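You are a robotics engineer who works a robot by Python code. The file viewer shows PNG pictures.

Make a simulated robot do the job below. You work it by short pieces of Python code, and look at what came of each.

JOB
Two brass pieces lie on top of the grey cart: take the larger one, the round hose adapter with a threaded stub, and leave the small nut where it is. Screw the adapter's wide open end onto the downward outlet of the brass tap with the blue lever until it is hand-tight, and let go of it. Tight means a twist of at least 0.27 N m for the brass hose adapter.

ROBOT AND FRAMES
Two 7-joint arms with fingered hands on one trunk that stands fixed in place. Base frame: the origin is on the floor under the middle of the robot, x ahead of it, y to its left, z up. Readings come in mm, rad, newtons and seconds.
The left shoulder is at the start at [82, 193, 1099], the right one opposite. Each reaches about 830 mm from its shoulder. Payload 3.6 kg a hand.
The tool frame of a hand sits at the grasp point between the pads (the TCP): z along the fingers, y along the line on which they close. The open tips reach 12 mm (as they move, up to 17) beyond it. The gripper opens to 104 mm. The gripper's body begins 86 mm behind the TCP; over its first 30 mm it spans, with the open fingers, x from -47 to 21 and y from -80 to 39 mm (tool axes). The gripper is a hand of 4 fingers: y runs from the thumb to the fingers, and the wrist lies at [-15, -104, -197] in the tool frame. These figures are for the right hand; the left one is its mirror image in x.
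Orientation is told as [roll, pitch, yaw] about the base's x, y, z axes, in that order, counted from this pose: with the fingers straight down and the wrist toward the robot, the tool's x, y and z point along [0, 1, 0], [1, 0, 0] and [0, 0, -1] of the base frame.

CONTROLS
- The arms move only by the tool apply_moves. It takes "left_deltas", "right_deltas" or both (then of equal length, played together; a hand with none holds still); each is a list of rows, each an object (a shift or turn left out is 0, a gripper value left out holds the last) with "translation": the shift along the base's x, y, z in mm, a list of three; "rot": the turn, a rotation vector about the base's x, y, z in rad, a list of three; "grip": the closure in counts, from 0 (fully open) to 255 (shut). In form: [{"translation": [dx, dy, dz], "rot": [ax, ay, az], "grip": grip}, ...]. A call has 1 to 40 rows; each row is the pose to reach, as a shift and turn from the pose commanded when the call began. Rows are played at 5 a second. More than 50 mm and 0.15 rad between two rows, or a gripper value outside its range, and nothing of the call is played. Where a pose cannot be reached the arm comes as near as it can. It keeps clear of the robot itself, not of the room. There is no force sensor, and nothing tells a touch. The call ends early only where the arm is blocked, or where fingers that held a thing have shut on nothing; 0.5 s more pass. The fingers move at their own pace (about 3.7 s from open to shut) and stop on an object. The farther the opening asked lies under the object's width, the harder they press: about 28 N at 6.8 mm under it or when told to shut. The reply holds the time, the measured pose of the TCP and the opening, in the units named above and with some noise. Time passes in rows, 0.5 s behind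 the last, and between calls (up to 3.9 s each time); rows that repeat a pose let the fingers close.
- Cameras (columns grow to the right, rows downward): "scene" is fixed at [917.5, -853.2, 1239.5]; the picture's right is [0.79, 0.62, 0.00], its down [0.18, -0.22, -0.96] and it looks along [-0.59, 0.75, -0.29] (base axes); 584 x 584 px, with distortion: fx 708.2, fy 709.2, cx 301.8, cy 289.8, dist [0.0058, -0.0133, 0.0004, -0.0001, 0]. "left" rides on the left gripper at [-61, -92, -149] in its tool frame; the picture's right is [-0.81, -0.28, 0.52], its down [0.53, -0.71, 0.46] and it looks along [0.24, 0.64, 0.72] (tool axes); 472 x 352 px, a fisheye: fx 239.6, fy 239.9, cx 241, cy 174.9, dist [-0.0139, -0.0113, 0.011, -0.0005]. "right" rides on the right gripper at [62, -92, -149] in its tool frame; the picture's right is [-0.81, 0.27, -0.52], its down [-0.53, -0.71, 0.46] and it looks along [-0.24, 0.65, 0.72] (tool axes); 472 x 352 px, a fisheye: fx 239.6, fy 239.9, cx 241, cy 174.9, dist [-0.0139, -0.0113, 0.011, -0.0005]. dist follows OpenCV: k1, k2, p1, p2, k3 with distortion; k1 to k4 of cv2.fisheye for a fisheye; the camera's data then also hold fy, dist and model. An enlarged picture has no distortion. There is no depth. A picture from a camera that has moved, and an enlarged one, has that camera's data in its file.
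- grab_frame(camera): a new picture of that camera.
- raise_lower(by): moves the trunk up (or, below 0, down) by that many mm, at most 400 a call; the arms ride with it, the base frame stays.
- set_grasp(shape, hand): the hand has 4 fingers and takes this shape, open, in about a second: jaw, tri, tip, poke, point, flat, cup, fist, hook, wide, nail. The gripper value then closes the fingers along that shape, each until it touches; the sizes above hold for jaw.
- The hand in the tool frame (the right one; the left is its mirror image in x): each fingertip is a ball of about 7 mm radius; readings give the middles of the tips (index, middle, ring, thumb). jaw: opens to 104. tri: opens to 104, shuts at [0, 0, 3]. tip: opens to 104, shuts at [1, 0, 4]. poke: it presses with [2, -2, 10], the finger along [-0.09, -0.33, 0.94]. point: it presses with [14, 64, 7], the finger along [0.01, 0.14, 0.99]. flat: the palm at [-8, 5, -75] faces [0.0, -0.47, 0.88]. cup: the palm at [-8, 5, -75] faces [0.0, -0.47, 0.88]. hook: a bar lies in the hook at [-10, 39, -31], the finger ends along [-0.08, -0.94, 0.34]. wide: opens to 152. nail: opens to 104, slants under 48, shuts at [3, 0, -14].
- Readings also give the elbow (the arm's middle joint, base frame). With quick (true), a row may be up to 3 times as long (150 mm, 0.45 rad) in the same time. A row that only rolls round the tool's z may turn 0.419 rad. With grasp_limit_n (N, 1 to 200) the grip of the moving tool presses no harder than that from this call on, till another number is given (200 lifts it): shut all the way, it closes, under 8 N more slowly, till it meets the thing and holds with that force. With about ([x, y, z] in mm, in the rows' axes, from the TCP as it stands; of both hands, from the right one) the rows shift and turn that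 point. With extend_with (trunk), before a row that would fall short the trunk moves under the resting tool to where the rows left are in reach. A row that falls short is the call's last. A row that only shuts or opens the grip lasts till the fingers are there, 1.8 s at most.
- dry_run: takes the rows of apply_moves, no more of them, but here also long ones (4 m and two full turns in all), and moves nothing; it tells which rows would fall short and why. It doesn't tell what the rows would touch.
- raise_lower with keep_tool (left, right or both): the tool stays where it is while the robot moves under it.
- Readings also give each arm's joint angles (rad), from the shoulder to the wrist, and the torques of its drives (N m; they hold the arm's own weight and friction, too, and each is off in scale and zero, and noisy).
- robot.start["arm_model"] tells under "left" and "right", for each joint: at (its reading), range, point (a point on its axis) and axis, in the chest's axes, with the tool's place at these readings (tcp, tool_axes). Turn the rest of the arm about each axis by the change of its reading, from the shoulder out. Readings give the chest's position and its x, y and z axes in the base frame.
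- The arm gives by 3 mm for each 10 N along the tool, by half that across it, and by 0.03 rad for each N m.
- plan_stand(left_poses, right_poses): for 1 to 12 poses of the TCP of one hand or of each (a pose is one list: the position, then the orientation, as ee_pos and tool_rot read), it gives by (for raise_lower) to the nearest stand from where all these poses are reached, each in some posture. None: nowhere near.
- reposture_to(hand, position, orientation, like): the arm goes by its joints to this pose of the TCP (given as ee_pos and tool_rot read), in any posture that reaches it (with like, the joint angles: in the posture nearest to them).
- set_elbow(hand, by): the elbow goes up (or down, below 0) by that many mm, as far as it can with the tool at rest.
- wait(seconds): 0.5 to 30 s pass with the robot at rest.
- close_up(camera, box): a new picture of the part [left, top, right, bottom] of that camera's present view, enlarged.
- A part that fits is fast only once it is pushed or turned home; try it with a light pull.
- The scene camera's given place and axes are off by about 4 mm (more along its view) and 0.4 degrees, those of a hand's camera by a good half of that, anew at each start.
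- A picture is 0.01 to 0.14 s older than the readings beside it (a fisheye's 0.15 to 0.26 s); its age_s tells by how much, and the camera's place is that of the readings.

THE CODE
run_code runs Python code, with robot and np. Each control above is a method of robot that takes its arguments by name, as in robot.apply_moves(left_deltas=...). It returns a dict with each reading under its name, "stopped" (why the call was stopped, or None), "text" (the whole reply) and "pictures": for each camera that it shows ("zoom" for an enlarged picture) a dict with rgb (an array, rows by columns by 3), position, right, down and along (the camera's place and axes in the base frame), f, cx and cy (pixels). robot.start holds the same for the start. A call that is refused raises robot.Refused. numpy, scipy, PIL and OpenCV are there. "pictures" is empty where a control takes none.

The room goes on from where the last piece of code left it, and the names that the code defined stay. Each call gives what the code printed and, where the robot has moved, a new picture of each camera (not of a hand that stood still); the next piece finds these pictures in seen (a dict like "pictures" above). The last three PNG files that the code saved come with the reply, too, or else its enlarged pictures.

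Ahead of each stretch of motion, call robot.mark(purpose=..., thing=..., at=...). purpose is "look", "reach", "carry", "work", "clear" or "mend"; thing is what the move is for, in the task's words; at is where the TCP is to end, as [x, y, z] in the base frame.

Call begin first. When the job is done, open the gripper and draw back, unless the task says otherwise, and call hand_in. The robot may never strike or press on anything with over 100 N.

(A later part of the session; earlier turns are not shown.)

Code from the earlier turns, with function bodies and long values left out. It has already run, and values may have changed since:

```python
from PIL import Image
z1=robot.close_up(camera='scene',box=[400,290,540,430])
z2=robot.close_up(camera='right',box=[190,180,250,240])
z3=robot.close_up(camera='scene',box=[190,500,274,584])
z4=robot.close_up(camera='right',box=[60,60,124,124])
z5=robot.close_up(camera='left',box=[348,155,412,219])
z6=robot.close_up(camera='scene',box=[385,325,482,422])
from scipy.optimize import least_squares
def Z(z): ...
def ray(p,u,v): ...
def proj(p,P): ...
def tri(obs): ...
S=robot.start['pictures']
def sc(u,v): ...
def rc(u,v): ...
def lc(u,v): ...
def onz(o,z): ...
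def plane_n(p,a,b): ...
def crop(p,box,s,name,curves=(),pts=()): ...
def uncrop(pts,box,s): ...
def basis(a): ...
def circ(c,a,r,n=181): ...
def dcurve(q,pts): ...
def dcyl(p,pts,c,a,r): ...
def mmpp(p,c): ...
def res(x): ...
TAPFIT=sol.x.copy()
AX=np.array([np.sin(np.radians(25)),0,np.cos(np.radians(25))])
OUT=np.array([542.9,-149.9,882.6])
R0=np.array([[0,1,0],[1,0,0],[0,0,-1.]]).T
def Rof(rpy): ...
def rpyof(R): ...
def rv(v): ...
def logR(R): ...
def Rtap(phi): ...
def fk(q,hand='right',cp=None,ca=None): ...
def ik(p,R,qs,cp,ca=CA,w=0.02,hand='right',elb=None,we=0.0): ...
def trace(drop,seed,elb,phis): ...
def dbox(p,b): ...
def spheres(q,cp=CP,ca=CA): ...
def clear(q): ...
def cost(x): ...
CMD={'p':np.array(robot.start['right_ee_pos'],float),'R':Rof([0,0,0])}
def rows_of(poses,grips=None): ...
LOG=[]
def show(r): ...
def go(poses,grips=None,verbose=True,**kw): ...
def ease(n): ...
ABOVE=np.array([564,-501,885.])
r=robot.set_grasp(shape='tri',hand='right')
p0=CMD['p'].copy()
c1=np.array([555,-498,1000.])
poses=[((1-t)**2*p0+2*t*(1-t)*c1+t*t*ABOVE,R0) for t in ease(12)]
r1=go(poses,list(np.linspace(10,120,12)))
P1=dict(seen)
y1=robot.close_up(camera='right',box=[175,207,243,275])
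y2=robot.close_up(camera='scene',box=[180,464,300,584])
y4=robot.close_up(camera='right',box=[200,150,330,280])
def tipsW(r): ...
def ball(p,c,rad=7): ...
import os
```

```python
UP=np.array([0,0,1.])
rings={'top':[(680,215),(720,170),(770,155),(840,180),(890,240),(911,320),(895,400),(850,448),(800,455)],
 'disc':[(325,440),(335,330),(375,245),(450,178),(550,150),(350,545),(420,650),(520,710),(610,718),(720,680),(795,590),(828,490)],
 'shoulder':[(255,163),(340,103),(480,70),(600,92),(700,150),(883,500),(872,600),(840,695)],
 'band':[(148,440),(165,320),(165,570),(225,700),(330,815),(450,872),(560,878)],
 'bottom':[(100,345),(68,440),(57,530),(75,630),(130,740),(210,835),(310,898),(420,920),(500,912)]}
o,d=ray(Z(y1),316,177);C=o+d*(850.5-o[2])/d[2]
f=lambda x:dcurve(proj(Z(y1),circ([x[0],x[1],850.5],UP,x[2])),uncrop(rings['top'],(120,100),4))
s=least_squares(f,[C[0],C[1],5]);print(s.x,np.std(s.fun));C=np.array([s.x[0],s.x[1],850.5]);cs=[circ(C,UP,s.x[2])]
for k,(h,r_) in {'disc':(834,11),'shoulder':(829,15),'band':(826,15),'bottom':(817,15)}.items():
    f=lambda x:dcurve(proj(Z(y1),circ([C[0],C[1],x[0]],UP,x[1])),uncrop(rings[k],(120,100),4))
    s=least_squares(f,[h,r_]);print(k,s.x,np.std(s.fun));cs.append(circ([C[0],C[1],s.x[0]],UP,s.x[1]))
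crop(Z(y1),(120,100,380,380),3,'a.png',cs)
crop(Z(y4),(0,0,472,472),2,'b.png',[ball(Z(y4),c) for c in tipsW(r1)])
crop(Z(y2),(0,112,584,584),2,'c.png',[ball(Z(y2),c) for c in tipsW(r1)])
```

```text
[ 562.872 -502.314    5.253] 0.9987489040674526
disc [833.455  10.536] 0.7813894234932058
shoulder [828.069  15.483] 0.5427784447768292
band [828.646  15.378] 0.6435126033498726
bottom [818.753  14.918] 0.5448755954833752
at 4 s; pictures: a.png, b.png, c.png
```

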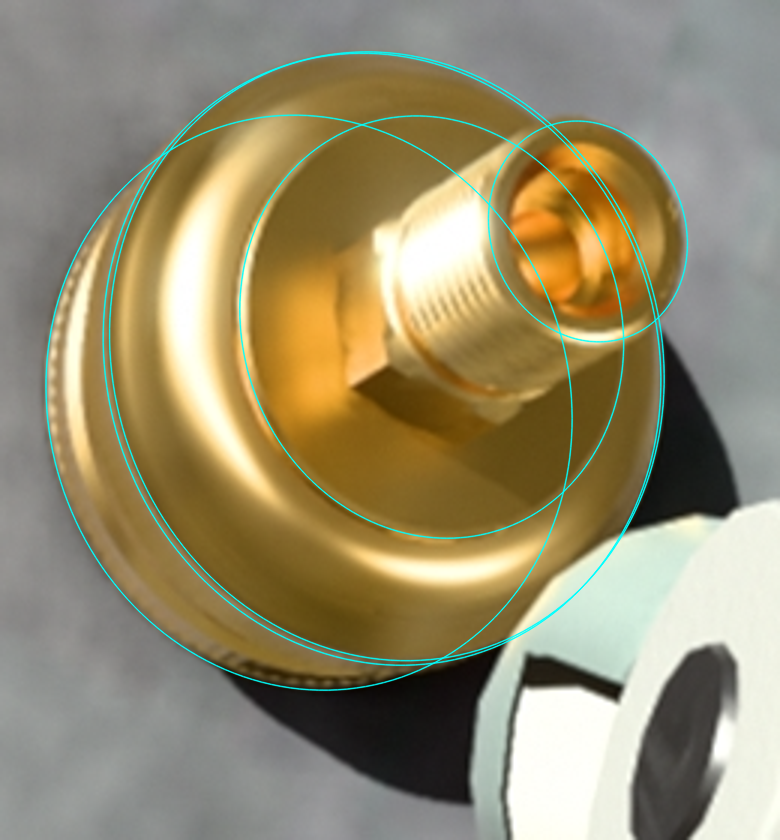

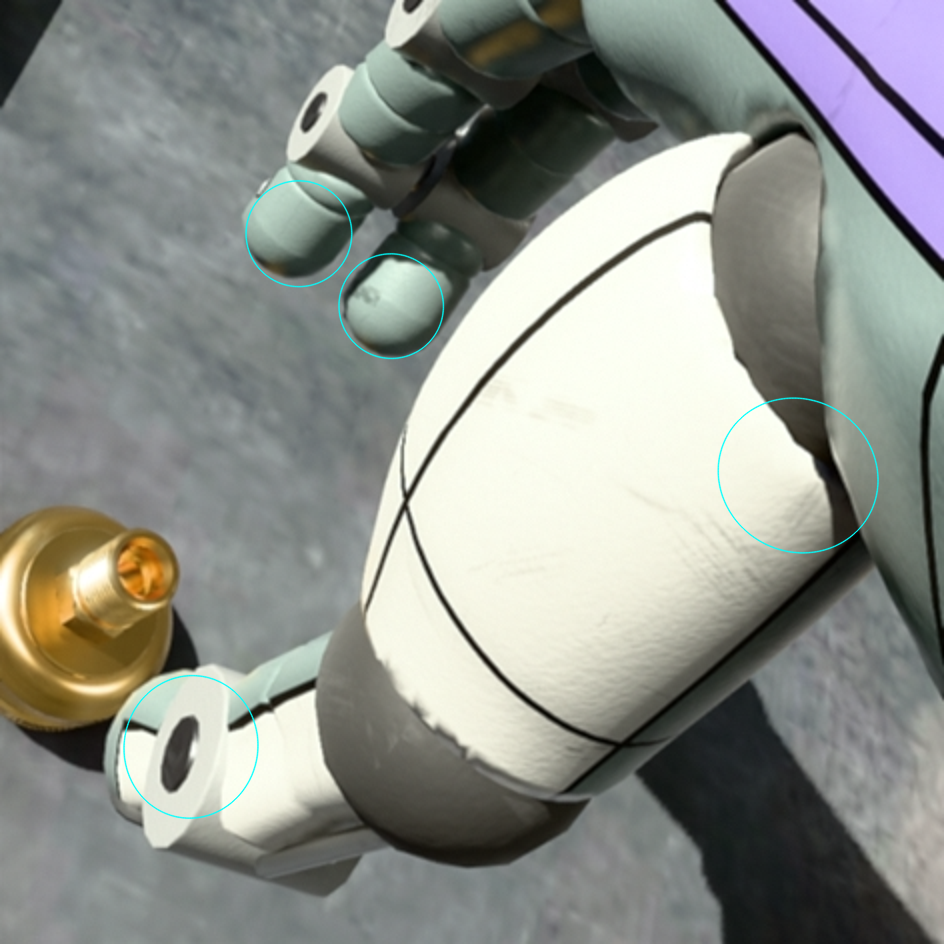

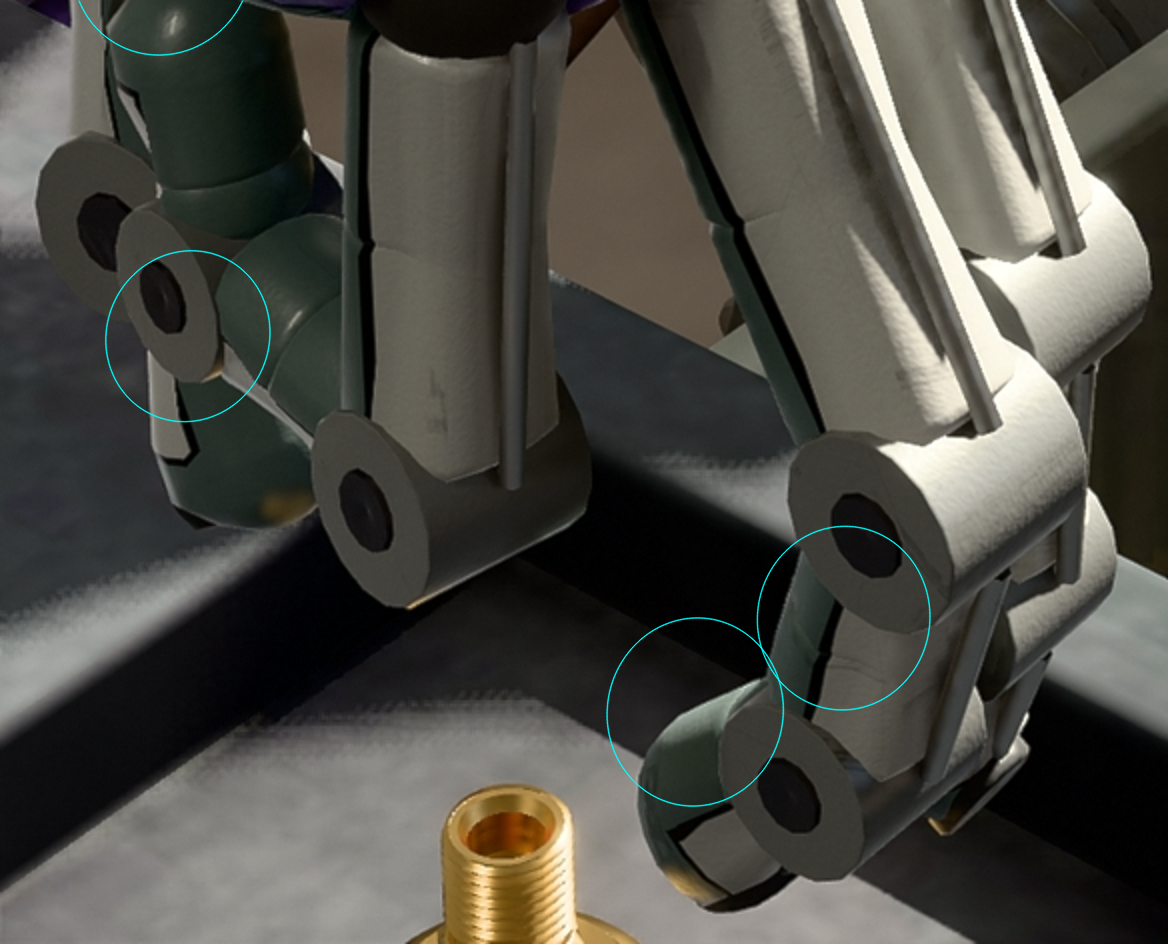

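```python
g=robot.grab_frame(camera='right');print(g.keys(),{a:b for a,b in g['pictures']['right'].items() if a!='rgb'})
print({a:b for a,b in r1['pictures'].get('right',{}).items() if a!='rgb'})
print({a:b for a,b in P1['right'].items() if a!='rgb'})
y5=robot.close_up(camera='right',box=[0,180,70,250])
y6=robot.close_up(camera='right',box=[210,60,290,140])
y7=robot.close_up(camera='right',box=[115,225,225,335])
y8=robot.close_up(camera='left',box=[358,222,428,292])
y9=robot.close_up(camera='left',box=[385,45,455,115])
y10=robot.close_up(camera='right',box=[0,20,90,110])
Image.fromarray(np.vstack([np.hstack([Z(z)['rgb'] for z in (y5,y6,y7)]),np.hstack([Z(z)['rgb'] for z in (y8,y9,y10)])])).save('a.png')
crop(S['right'],(220,105,270,155),10,'b.png');crop(S['right'],(50,180,100,230),10,'c.png')
```

```text
dict_keys(['stopped', 'text', 'taken', 'pictures']) {'position': array([ 472. , -438.9, 1034.8]), 'right': array([ 0.273, -0.811,  0.517]), 'down': array([-0.713, -0.531, -0.457]), 'along': array([ 0.645, -0.244, -0.724]), 'f': 239.6, 'cx': 241.0, 'cy': 174.9, 'fy': 239.9, 'dist': array([-0.014, -0.011,  0.011, -0.001]), 'model': 'fisheye', 'age_s': 0.254}
{}
{'position': array([ 472. , -438.9, 1034.8]), 'right': array([ 0.273, -0.811,  0.517]), 'down': array([-0.713, -0.531, -0.457]), 'along': array([ 0.645, -0.244, -0.724]), 'f': 239.6, 'cx': 241.0, 'cy': 174.9, 'fy': 239.9, 'dist': array([-0.014, -0.011,  0.011, -0.001]), 'model': 'fisheye', 'age_s': 0.254}
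at 4 s; pictures: a.png, b.png, c.png
```

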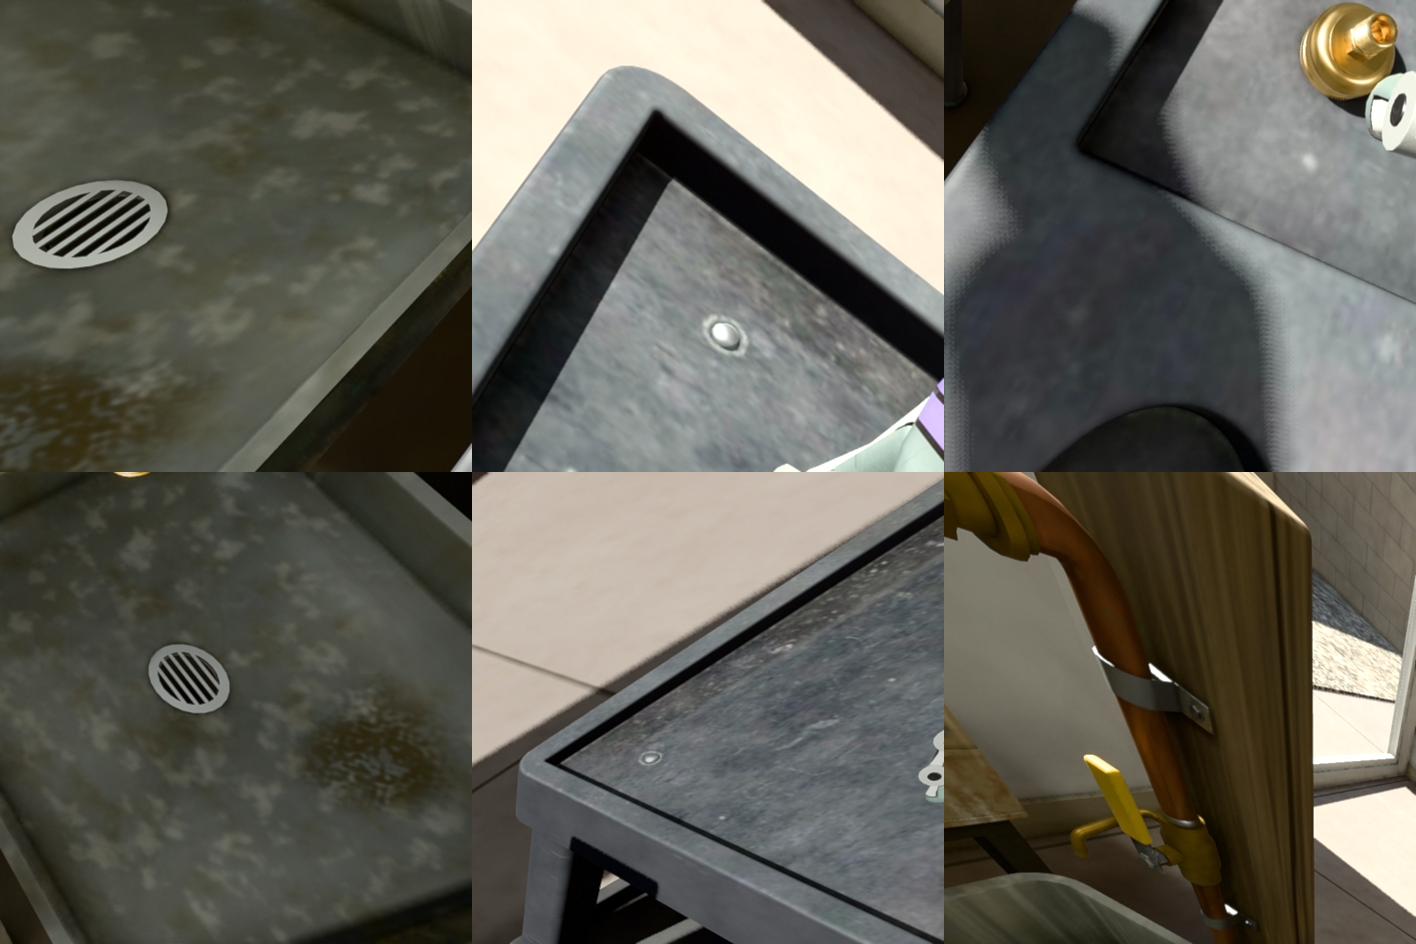

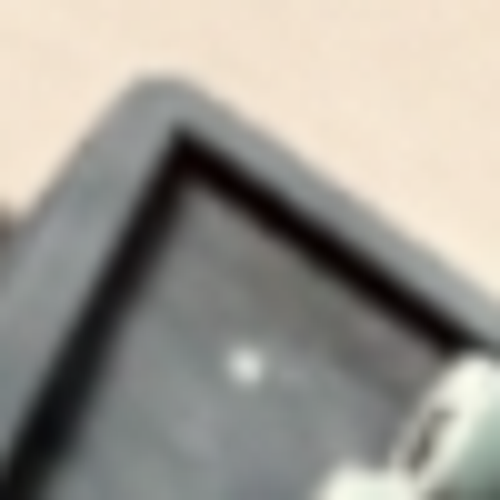

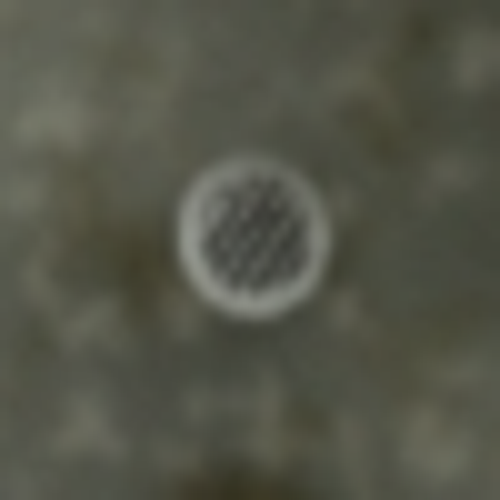

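```python
def corr(p,e):
    q=dict(p);B=np.stack([p['right'],p['down'],p['along']],1);B2=B@rv(e[3:])
    q['position']=p['position']+B@e[:3];q['right'],q['down'],q['along']=B2.T;return q
def pv(p,c): return tuple(proj(p,c)[0])
x=TAPFIT
PTS={'stub':[('s',Z(z3),(291,499),1),('r',Z(z2),(299,175),1),('r',Z(y1),pv(Z(y1),C),1)],
 'out':[('s',Z(z6),pv(Z(z6),x[:3]+x[9:12]),1),('r',Z(z4),pv(Z(z4),x[:3]+x[12:15]),1),('l',Z(z5),pv(Z(z5),x[:3]+x[15:18]),1)],
 'nut':[('s',Z(z1),(312,114),1.5),('r',Z(z4),(339,74),1.5),('l',Z(z5),(127,66),1.5)],
 'drain':[('r',Z(y5),(91,224),1),('l',Z(y8),(189,678-472),1),('r',S['right'],tuple(uncrop([(255,238)],(50,180),10)[0]),1.3)],
 'rivet':[('r',Z(y6),(725-472,335),1),('l',Z(y9),(651-472,758.5-472),1),('r',S['right'],tuple(uncrop([(246,367)],(220,105),10)[0]),1.5)],
 'corner':[('r',Z(y6),(656-472,108),2),('l',Z(y9),(544-472,763-472),2),('r',S['right'],tuple(uncrop([(180,120)],(220,105),10)[0]),2.5)],
 'blob':[('r',Z(z2),(218,320),1.3),('r',Z(y7),(1309-944,160),1.5)],
 'pipe':[('r',Z(z4),(307,390),2),('l',Z(z5),(65,320),2),('r',Z(y10),(1082-944,854-472),2)],
 'post':[('r',Z(y10),(1310-944,531-472),3),('r',S['right'],rc(539,90)[1:],3)],
}
tcp1=np.array([563.9,-501.7,885.8]);R1=Rof(r1['right_tool_rot']);ft=np.array([[8.3,34.3,3.8],[-8.4,34.0,4.0],[-.3,-33,2.4]])
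TW=tcp1+ft@R1.T
KN=[('r',Z(y4),(148.7,114.7),TW[0],.7),('r',Z(y4),(196.3,152.3),TW[1],.7),('s',Z(y2),(364,112+407.5),TW[1],.8),('s',Z(y2),(122,112+222),TW[2],1.5)]
def bundle(PTS,KN):
    names=list(PTS);X0=[tri([(p,*uv) for _,p,uv,_ in PTS[n]])[0] for n in names];ix={'s':0,'r':6,'l':12}
    sg=np.r_[3,3,6,[.005]*3,[1.7]*3,[.003]*3,[1.7]*3,[.003]*3]
    def f(x):
        r=list(x[:18]/sg)
        for i,n in enumerate(names):
            X=x[18+3*i:21+3*i]
            for c,p,uv,w in PTS[n]:
                o,d=ray(corr(p,x[ix[c]:ix[c]+6]),*uv);r+=list(np.cross(X-o,d)/(w*np.hypot(.25,.0008*np.linalg.norm(X-o))))
        for c,p,uv,X,w in KN:
            o,d=ray(corr(p,x[ix[c]:ix[c]+6]),*uv);r+=list(np.cross(X-o,d)/w)
        return np.array(r)
    s=least_squares(f,np.r_[np.zeros(18),np.ravel(X0)],x_scale=np.r_[sg,np.ones(3*len(names))])
    sd=np.sqrt(np.diag(np.linalg.inv(s.jac.T@s.jac)))
    print('cost',2*s.cost);print(s.x[:18].reshape(3,6)*[1,1,1,1000,1000,1000])
    for i,n in enumerate(names): print(n,s.x[18+3*i:21+3*i],sd[18+3*i:21+3*i])
    return {k:s.x[v:v+6] for k,v in ix.items()},{n:s.x[18+3*i:21+3*i] for i,n in enumerate(names)}
E,XP=bundle(PTS,KN)
```

```text
cost 48.77726127123002
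[[-0.862 -3.04  10.522  0.079 -4.005  6.536]
 [-0.477 -0.227 -2.538  0.372 -4.148  3.091]
 [ 1.412 -0.413 -0.56  -2.356  1.63  -0.061]]
stub [ 559.575 -499.422  854.864] [0.624 0.545 0.828]
out [ 539.529 -149.528  886.019] [1.1   0.904 1.372]
nut [ 599.84  -149.45   986.655] [1.298 0.978 1.341]
drain [ 479.174 -150.603  510.532] [1.24  1.241 2.547]
rivet [ 783.655 -493.052  821.883] [2.685 0.922 1.976]
corner [ 836.915 -439.996  836.938] [3.173 1.009 2.105]
blob [ 526.037 -503.397  821.589] [1.377 1.198 3.347]
pipe [ 625.188 -114.227  753.945] [1.418 1.329 1.899]
post [ 790.23  -194.984  996.484] [3.863 2.535 1.773]
at 4 s; pictures: none, as the robot has not moved
```

```python
G1=np.array([558.5,-499.3,836.])
robot.mark(purpose='reach',thing='brass hose adapter',at=[558.5,-499.3,834])
p0=CMD['p'].copy();c1=np.array([558.5,-499.3,870.])
r2=go([((1-t)**2*p0+2*t*(1-t)*c1+t*t*G1,R0) for t in ease(6)],list(np.linspace(124,146,6)))
w1=robot.close_up(camera='right',box=[205,175,295,265])
w2=robot.close_up(camera='scene',box=[180,484,280,584])
w3=robot.close_up(camera='left',box=[422,70,472,120])
print(Z(w1)['position'])
```

```text
t 5.5 stopped None
  right_ee_pos [558.6, -500.2, 835.9]
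  right_tool_rot [-0.001, 0.001, -0.003]
  right_opening 46.5
  right_fingertips [[7.9, 29.4, 3.6], [-9.5, 30.0, 3.9], [-25.3, -7.6, -54.5], [0.2, -29.9, 3.0]]
  right_joint angles [-0.295, 1.958, 0.335, 1.403, 2.005, -0.431, -0.073]
  right_joint torques [9.31, 11.11, 6.58, -3.64, 0.02, 0.78, 0.04]
  right_elbow [192.9, -479.0, 1162.6]
  chest position [65.2, -0.7, 1109.9]
[ 467.3 -436.7  985.3]
at 5 s; pictures: scene, right, 044_zoom.png, 045_zoom.png, 046_zoom.png
```

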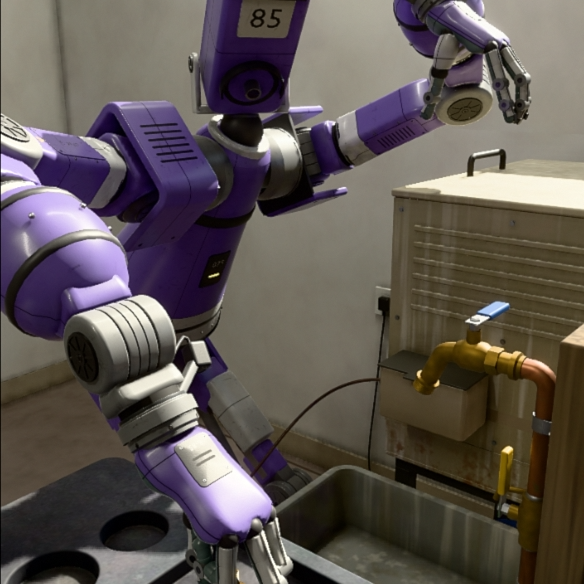

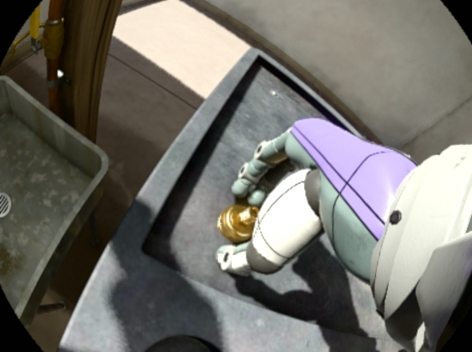

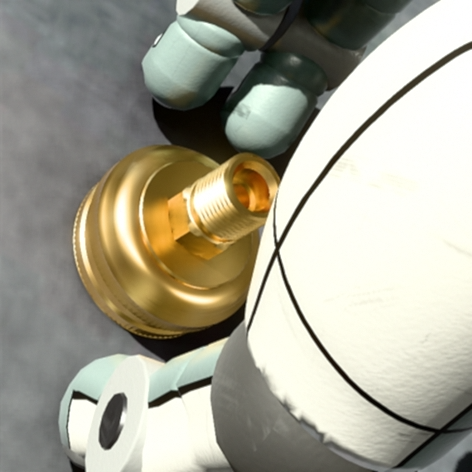

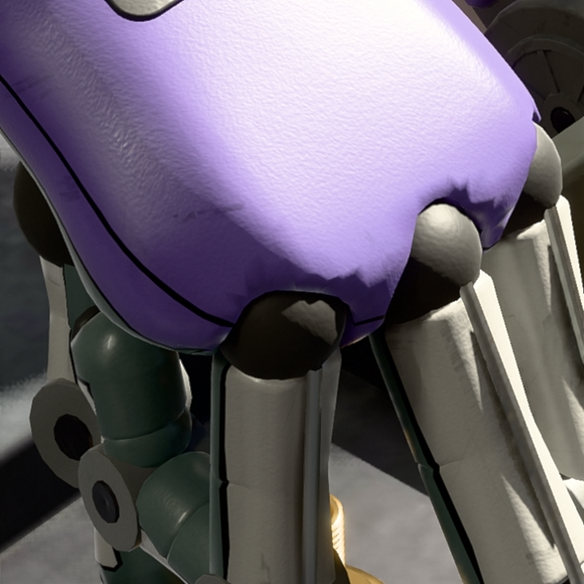

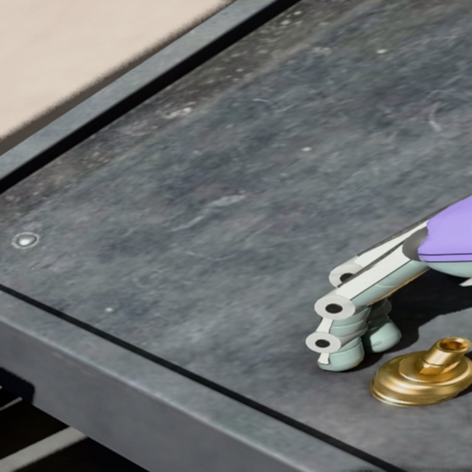

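```python
w4=robot.close_up(camera='right',box=[165,235,235,305])
w5=robot.close_up(camera='right',box=[235,50,305,120])
w6=robot.close_up(camera='right',box=[0,170,70,240])
Image.fromarray(np.hstack([Z(z)['rgb'] for z in (w4,w5,w6)])).save('b.png')
PROF=[(0,5.2),(-16.9,10.45),(-22,15.3),(-31.4,14.8)]
def acurves(top,a): return [circ(np.array(top)+np.array(a)*h,a,r) for h,r in PROF]
p=corr(Z(w1),E['r']);crop(p,(40,10,340,472),3,'a.png',acurves(XP['stub'],UP)+[ball(p,c) for c in tipsW(r2)])
p=corr(Z(w3),E['l']);crop(p,(290,280,472,420),5,'c.png',acurves(XP['stub'],UP)+[ball(p,c) for c in tipsW(r2)])
for zf in (820,822,824):
    sh=onz((corr(Z(z2),E['r']),340,281),zf);sun=(XP['stub']*[1,1,0]+[0,0,zf+32.3])-sh;sun/=np.linalg.norm(sun)
    t=tipsW(r2)[0];c=circ(t,sun,7);c=c-np.outer((c[:,2]-zf)/sun[2],sun);q=proj(corr(Z(w1),E['r']),c);print(zf,sun,q[q[:,0].argmin()])
```

```text
820 [0.027 0.743 0.669] [166.833 120.502]
822 [0.053 0.735 0.676] [161.558 109.978]
824 [0.079 0.727 0.682] [156.845 100.132]
at 5 s; pictures: b.png, a.png, c.png
```

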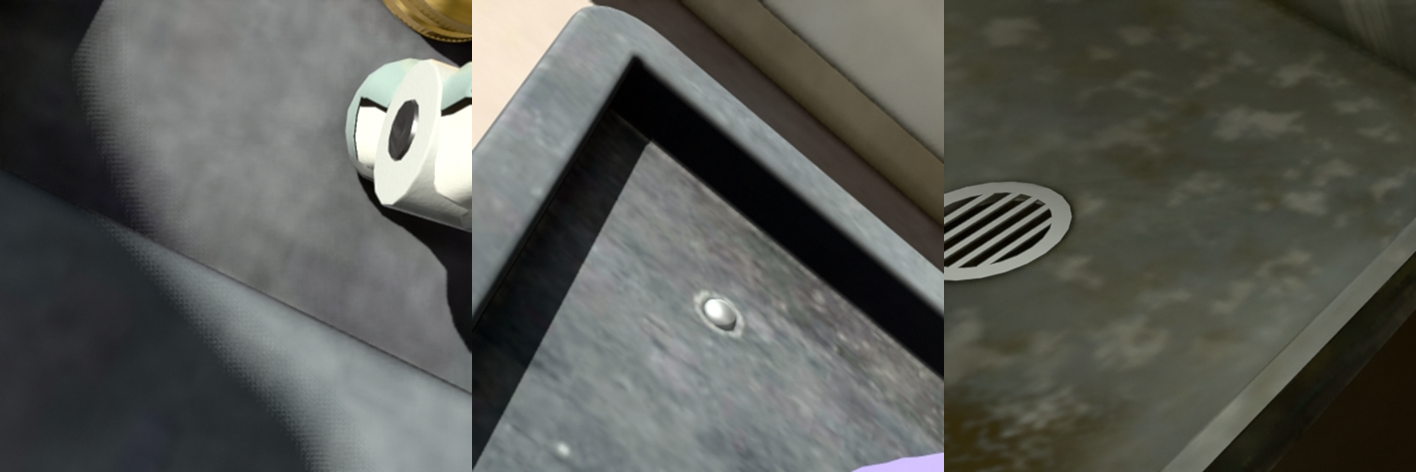

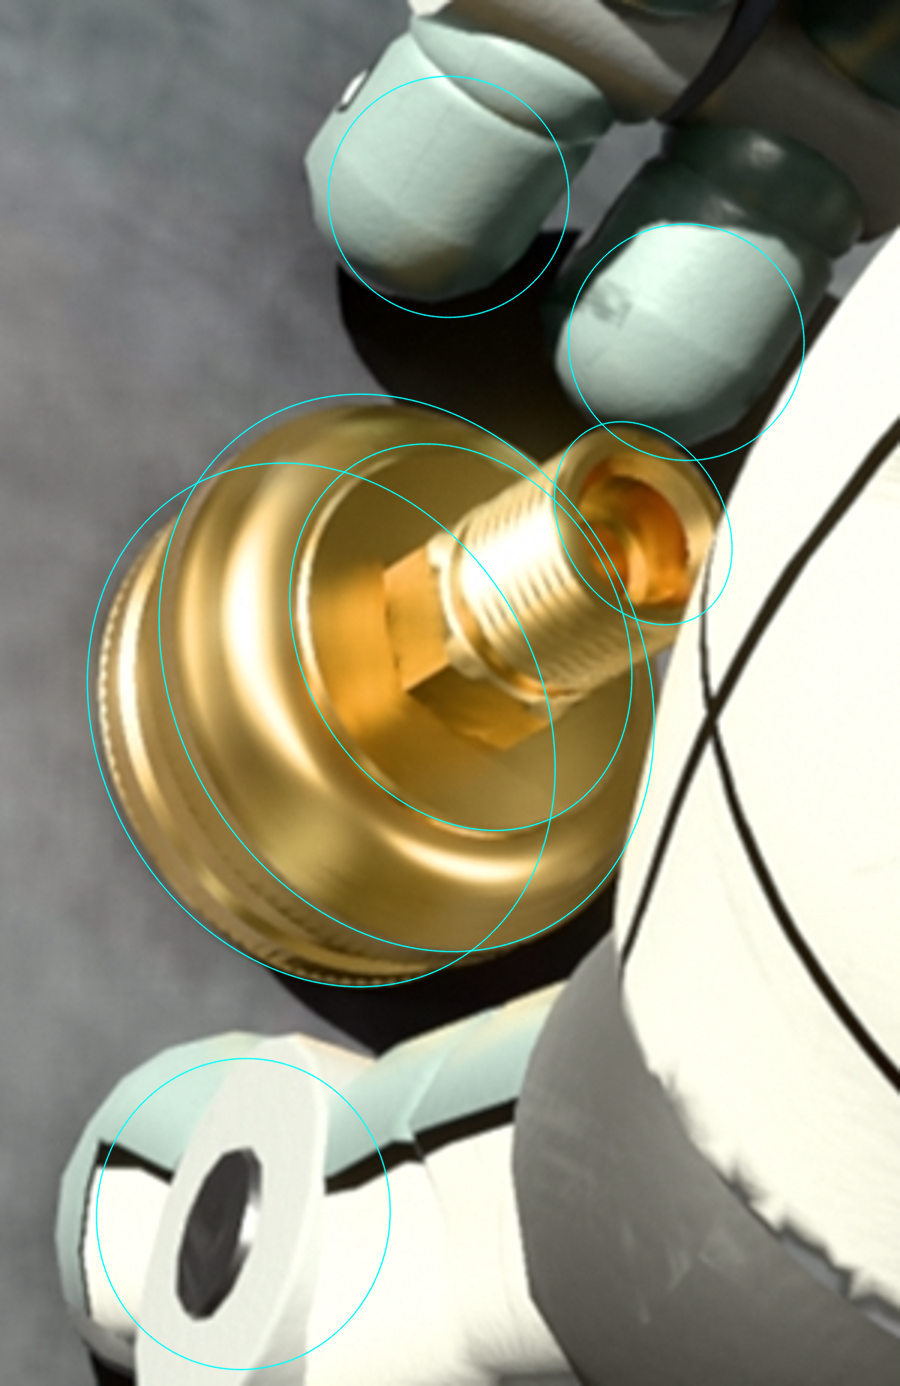

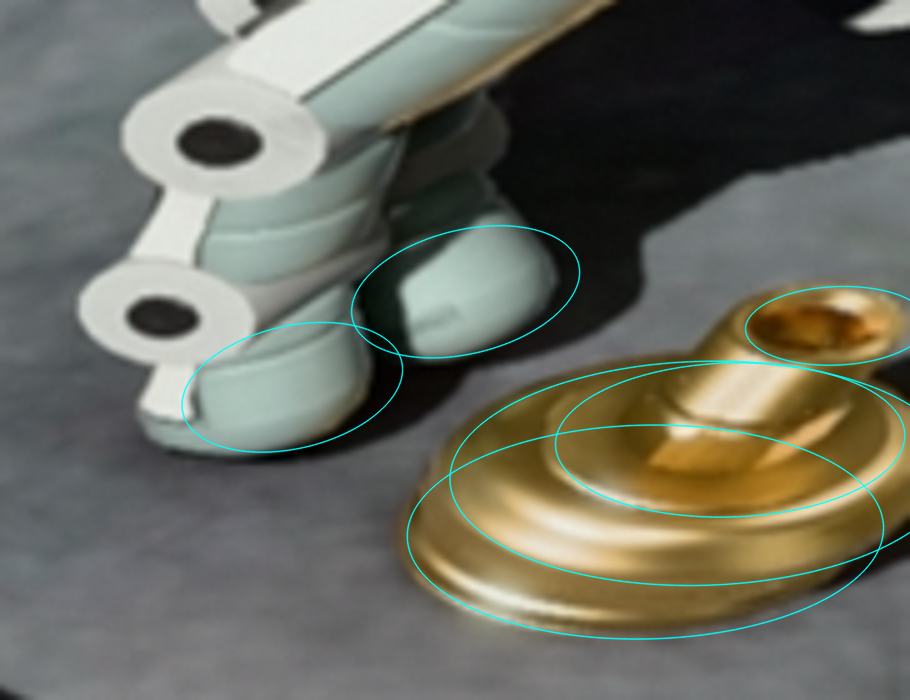

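```python
G2=np.array([558.5,-499.2,834.])
r3=go([(G2,R0),(G2,R0),(G2,R0)],[155,255,255])
v1=robot.close_up(camera='right',box=[205,175,295,265])
v2=robot.close_up(camera='left',box=[442,80,472,110])
print(Z(v1)['position'])
```

```text
t 7.7 stopped None
  right_ee_pos [557.8, -499.1, 835.7]
  right_tool_rot [0.001, 0.001, -0.004]
  right_opening 22.5
  right_fingertips [[7.8, 15.7, 2.3], [-8.9, 19.0, 3.7], [-24.5, -6.0, -62.9], [0.5, -19.4, 2.6]]
  right_joint angles [-0.297, 1.96, 0.333, 1.405, 2.004, -0.428, -0.07]
  right_joint torques [8.26, 10.98, 5.8, -3.46, -0.06, 0.46, 0.04]
  right_elbow [194.6, -478.2, 1161.2]
  chest position [65.1, -0.6, 1109.9]
[ 467.7 -436.9  983.8]
at 8 s; pictures: scene, right, 052_zoom.png, 053_zoom.png
```

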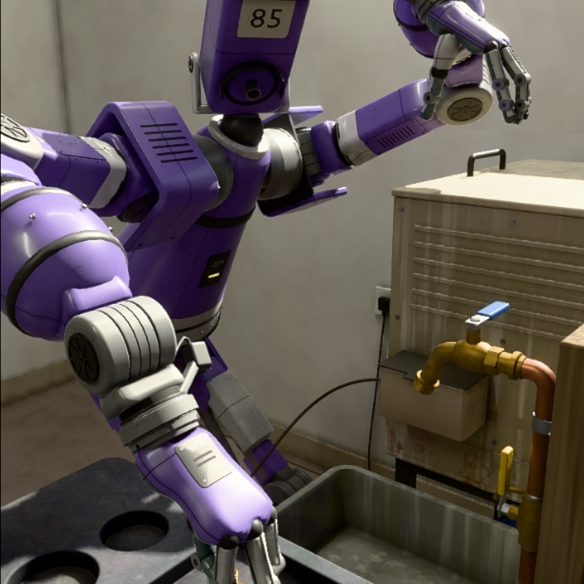

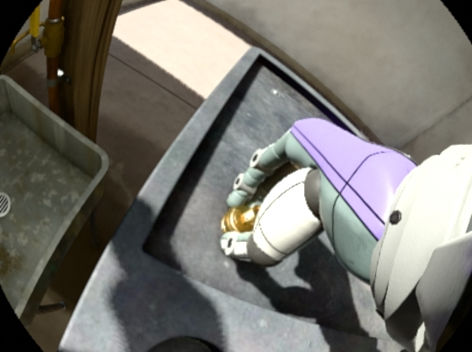

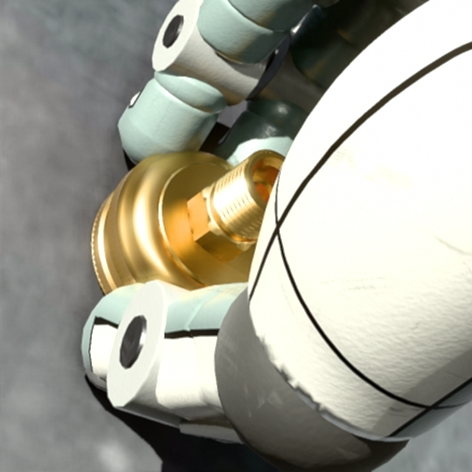

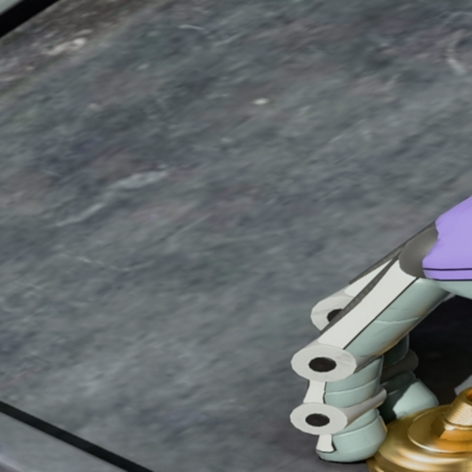

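```python
PROF=[(0,5.15),(-16.4,10.3),(-21.4,15.1),(-30.6,14.6)]
p=corr(Z(v1),E['r']);crop(p,(70,60,320,340),4,'a.png')
crop(p,(70,60,320,340),4,'b.png',acurves(XP['stub']+[-1,-3.6,-.5],UP)+[ball(p,c) for c in tipsW(r3)])
v3=robot.close_up(camera='left',box=[452,98,472,128])
p=corr(Z(v3),E['l']);crop(p,(0,0,472,472),2,'c.png',acurves(XP['stub']+[-1,-3.6,-.5],UP))
```

```text
at 8 s; pictures: a.png, b.png, c.png
```

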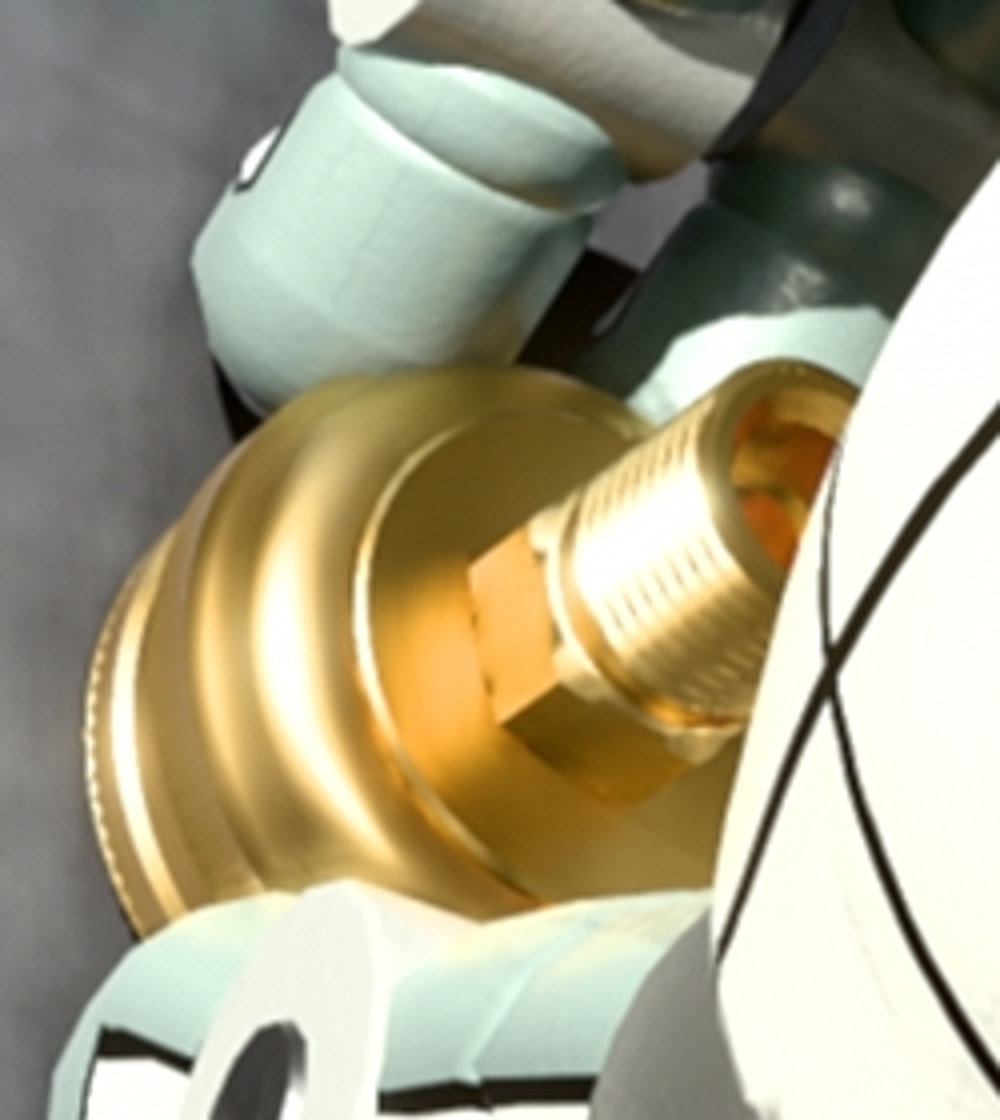

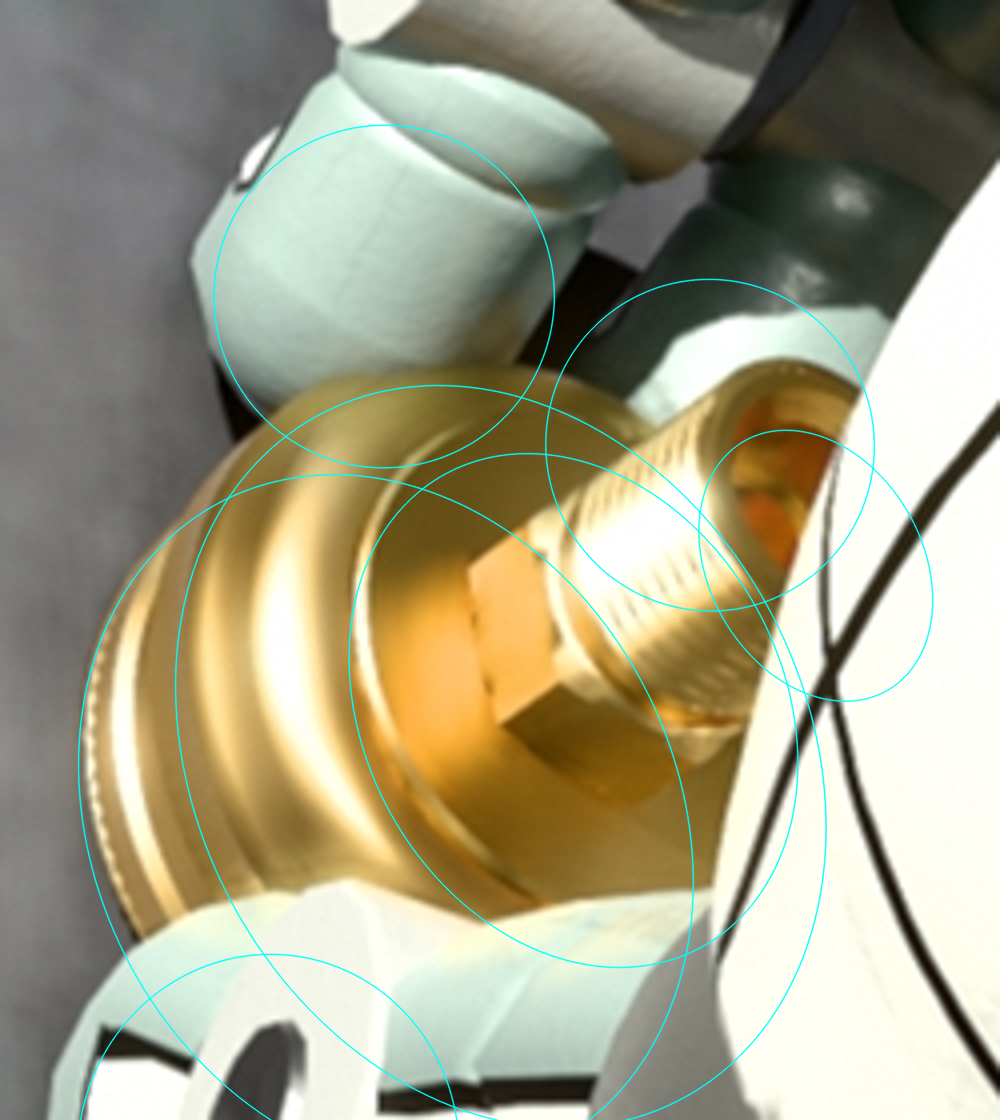

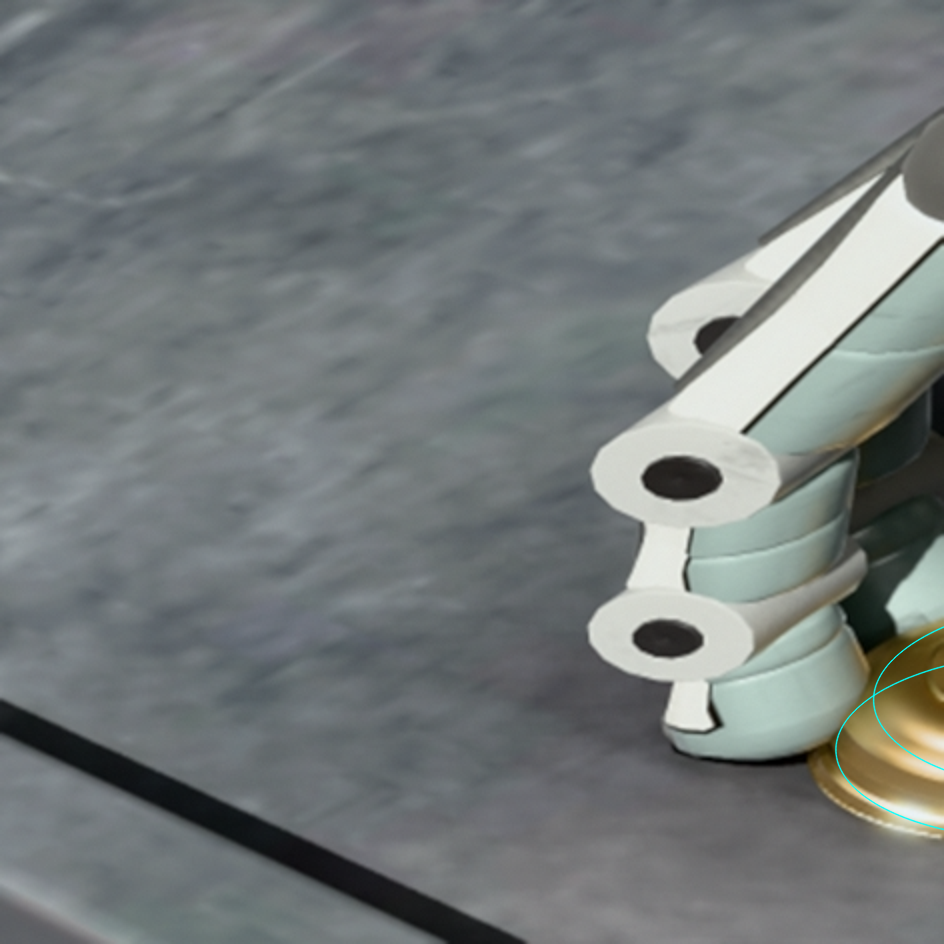

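```python
def fit_ad(views,x0,Rref,pref,free_prof=False):
    # x: mouth centre in tool frame (3), tilt (2); views: (pic, {ring index: pts})
    def geom(x):
        a=np.array([x[3],x[4],1.]);a/=np.linalg.norm(a)
        return pref+Rref@x[:3],Rref@a
    def f(x):
        m,a=geom(x);r=[]
        for p,rg in views:
            for i,pts in rg.items():
                h,rad=PROF[i];c=m-a*(LEN+h)
                r+=list(dcurve(proj(p,circ(c,a,rad)),pts)*mmpp(p,c)/.1)
        return np.r_[r,(x[:3]-x0[:3])/3]
    s=least_squares(f,x0);sd=np.sqrt(np.diag(np.linalg.inv(s.jac.T@s.jac)))
    print('mouth(tool)',s.x[:3],'tilt deg',np.degrees(s.x[3:]),'rms',np.std(s.fun),'sd',sd)
    return s.x,geom(s.x)
LEN=31.6
b=(70,60)
rg={0:uncrop([(735,378),(780,360),(830,372),(858,388),(705,480),(730,560),(770,610)],b,4),
    1:uncrop([(540,410),(450,428),(390,490),(357,580),(365,680),(410,790),(470,860),(530,900)],b,4),
    2:uncrop([(300,392),(440,362),(540,368),(620,402),(215,490),(188,600),(200,740),(255,880)],b,4),
    3:uncrop([(150,548),(100,630),(82,730),(95,840),(135,935)],b,4)}
p=corr(Z(v1),E['r'])
xa,(m,a)=fit_ad([(p,rg)],np.array([-3,0,11,0,0.]),Rof(r3['right_tool_rot']),np.array([558.7,-499.5,834.6]))
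LIFT=np.array([558.5,-497,875.])
robot.mark(purpose='carry',thing='brass hose adapter',at=[float(v) for v in OUT-11*AX])
r4=go([(G2+[0,0,6],R0),(G2+[0,0,18],R0),(G2+[0,1,32],R0),(LIFT,R0)])
u1=robot.close_up(camera='right',box=[205,175,295,265])
u2=robot.close_up(camera='scene',box=[180,484,280,584])
def apose(x,p,R):
    a=np.array([x[3],x[4],1.]);a/=np.linalg.norm(a);return p+R@x[:3],R@a
def adc(m,a): return acurves(m-a*LEN,-a)
p=dict(p);p['rgb']=Z(u1)['rgb'];crop(p,(70,60,320,340),4,'a.png',adc(m,a))
m,a=apose(xa,np.array(r4['right_ee_pos']),Rof(r4['right_tool_rot']))
crop(corr(Z(u2),E['s']),(0,100,584,584),2,'b.png',adc(m,a))
```

```text
mouth(tool) [-2.573 -0.828  8.454] tilt deg [-2.221 -1.712] rms 1.528976404364497 sd [0.128 0.266 0.427 0.004 0.003]
t 9.0 stopped None
  right_ee_pos [556.5, -496.2, 875.2]
  right_tool_rot [0.001, 0.001, -0.003]
  right_opening 22.5
  right_fingertips [[7.8, 15.7, 2.3], [-8.9, 19.0, 3.7], [-24.4, -5.0, -65.8], [-0.3, -19.1, 1.8]]
  right_joint angles [-0.131, 1.963, 0.26, 1.44, 1.991, -0.513, -0.044]
  right_joint torques [8.5, 13.66, 7.48, -4.22, 0.19, 0.78, 0.0]
  right_elbow [187.6, -480.1, 1178.0]
  chest position [65.3, -0.6, 1109.7]
at 9 s; pictures: scene, right, a.png, b.png
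```

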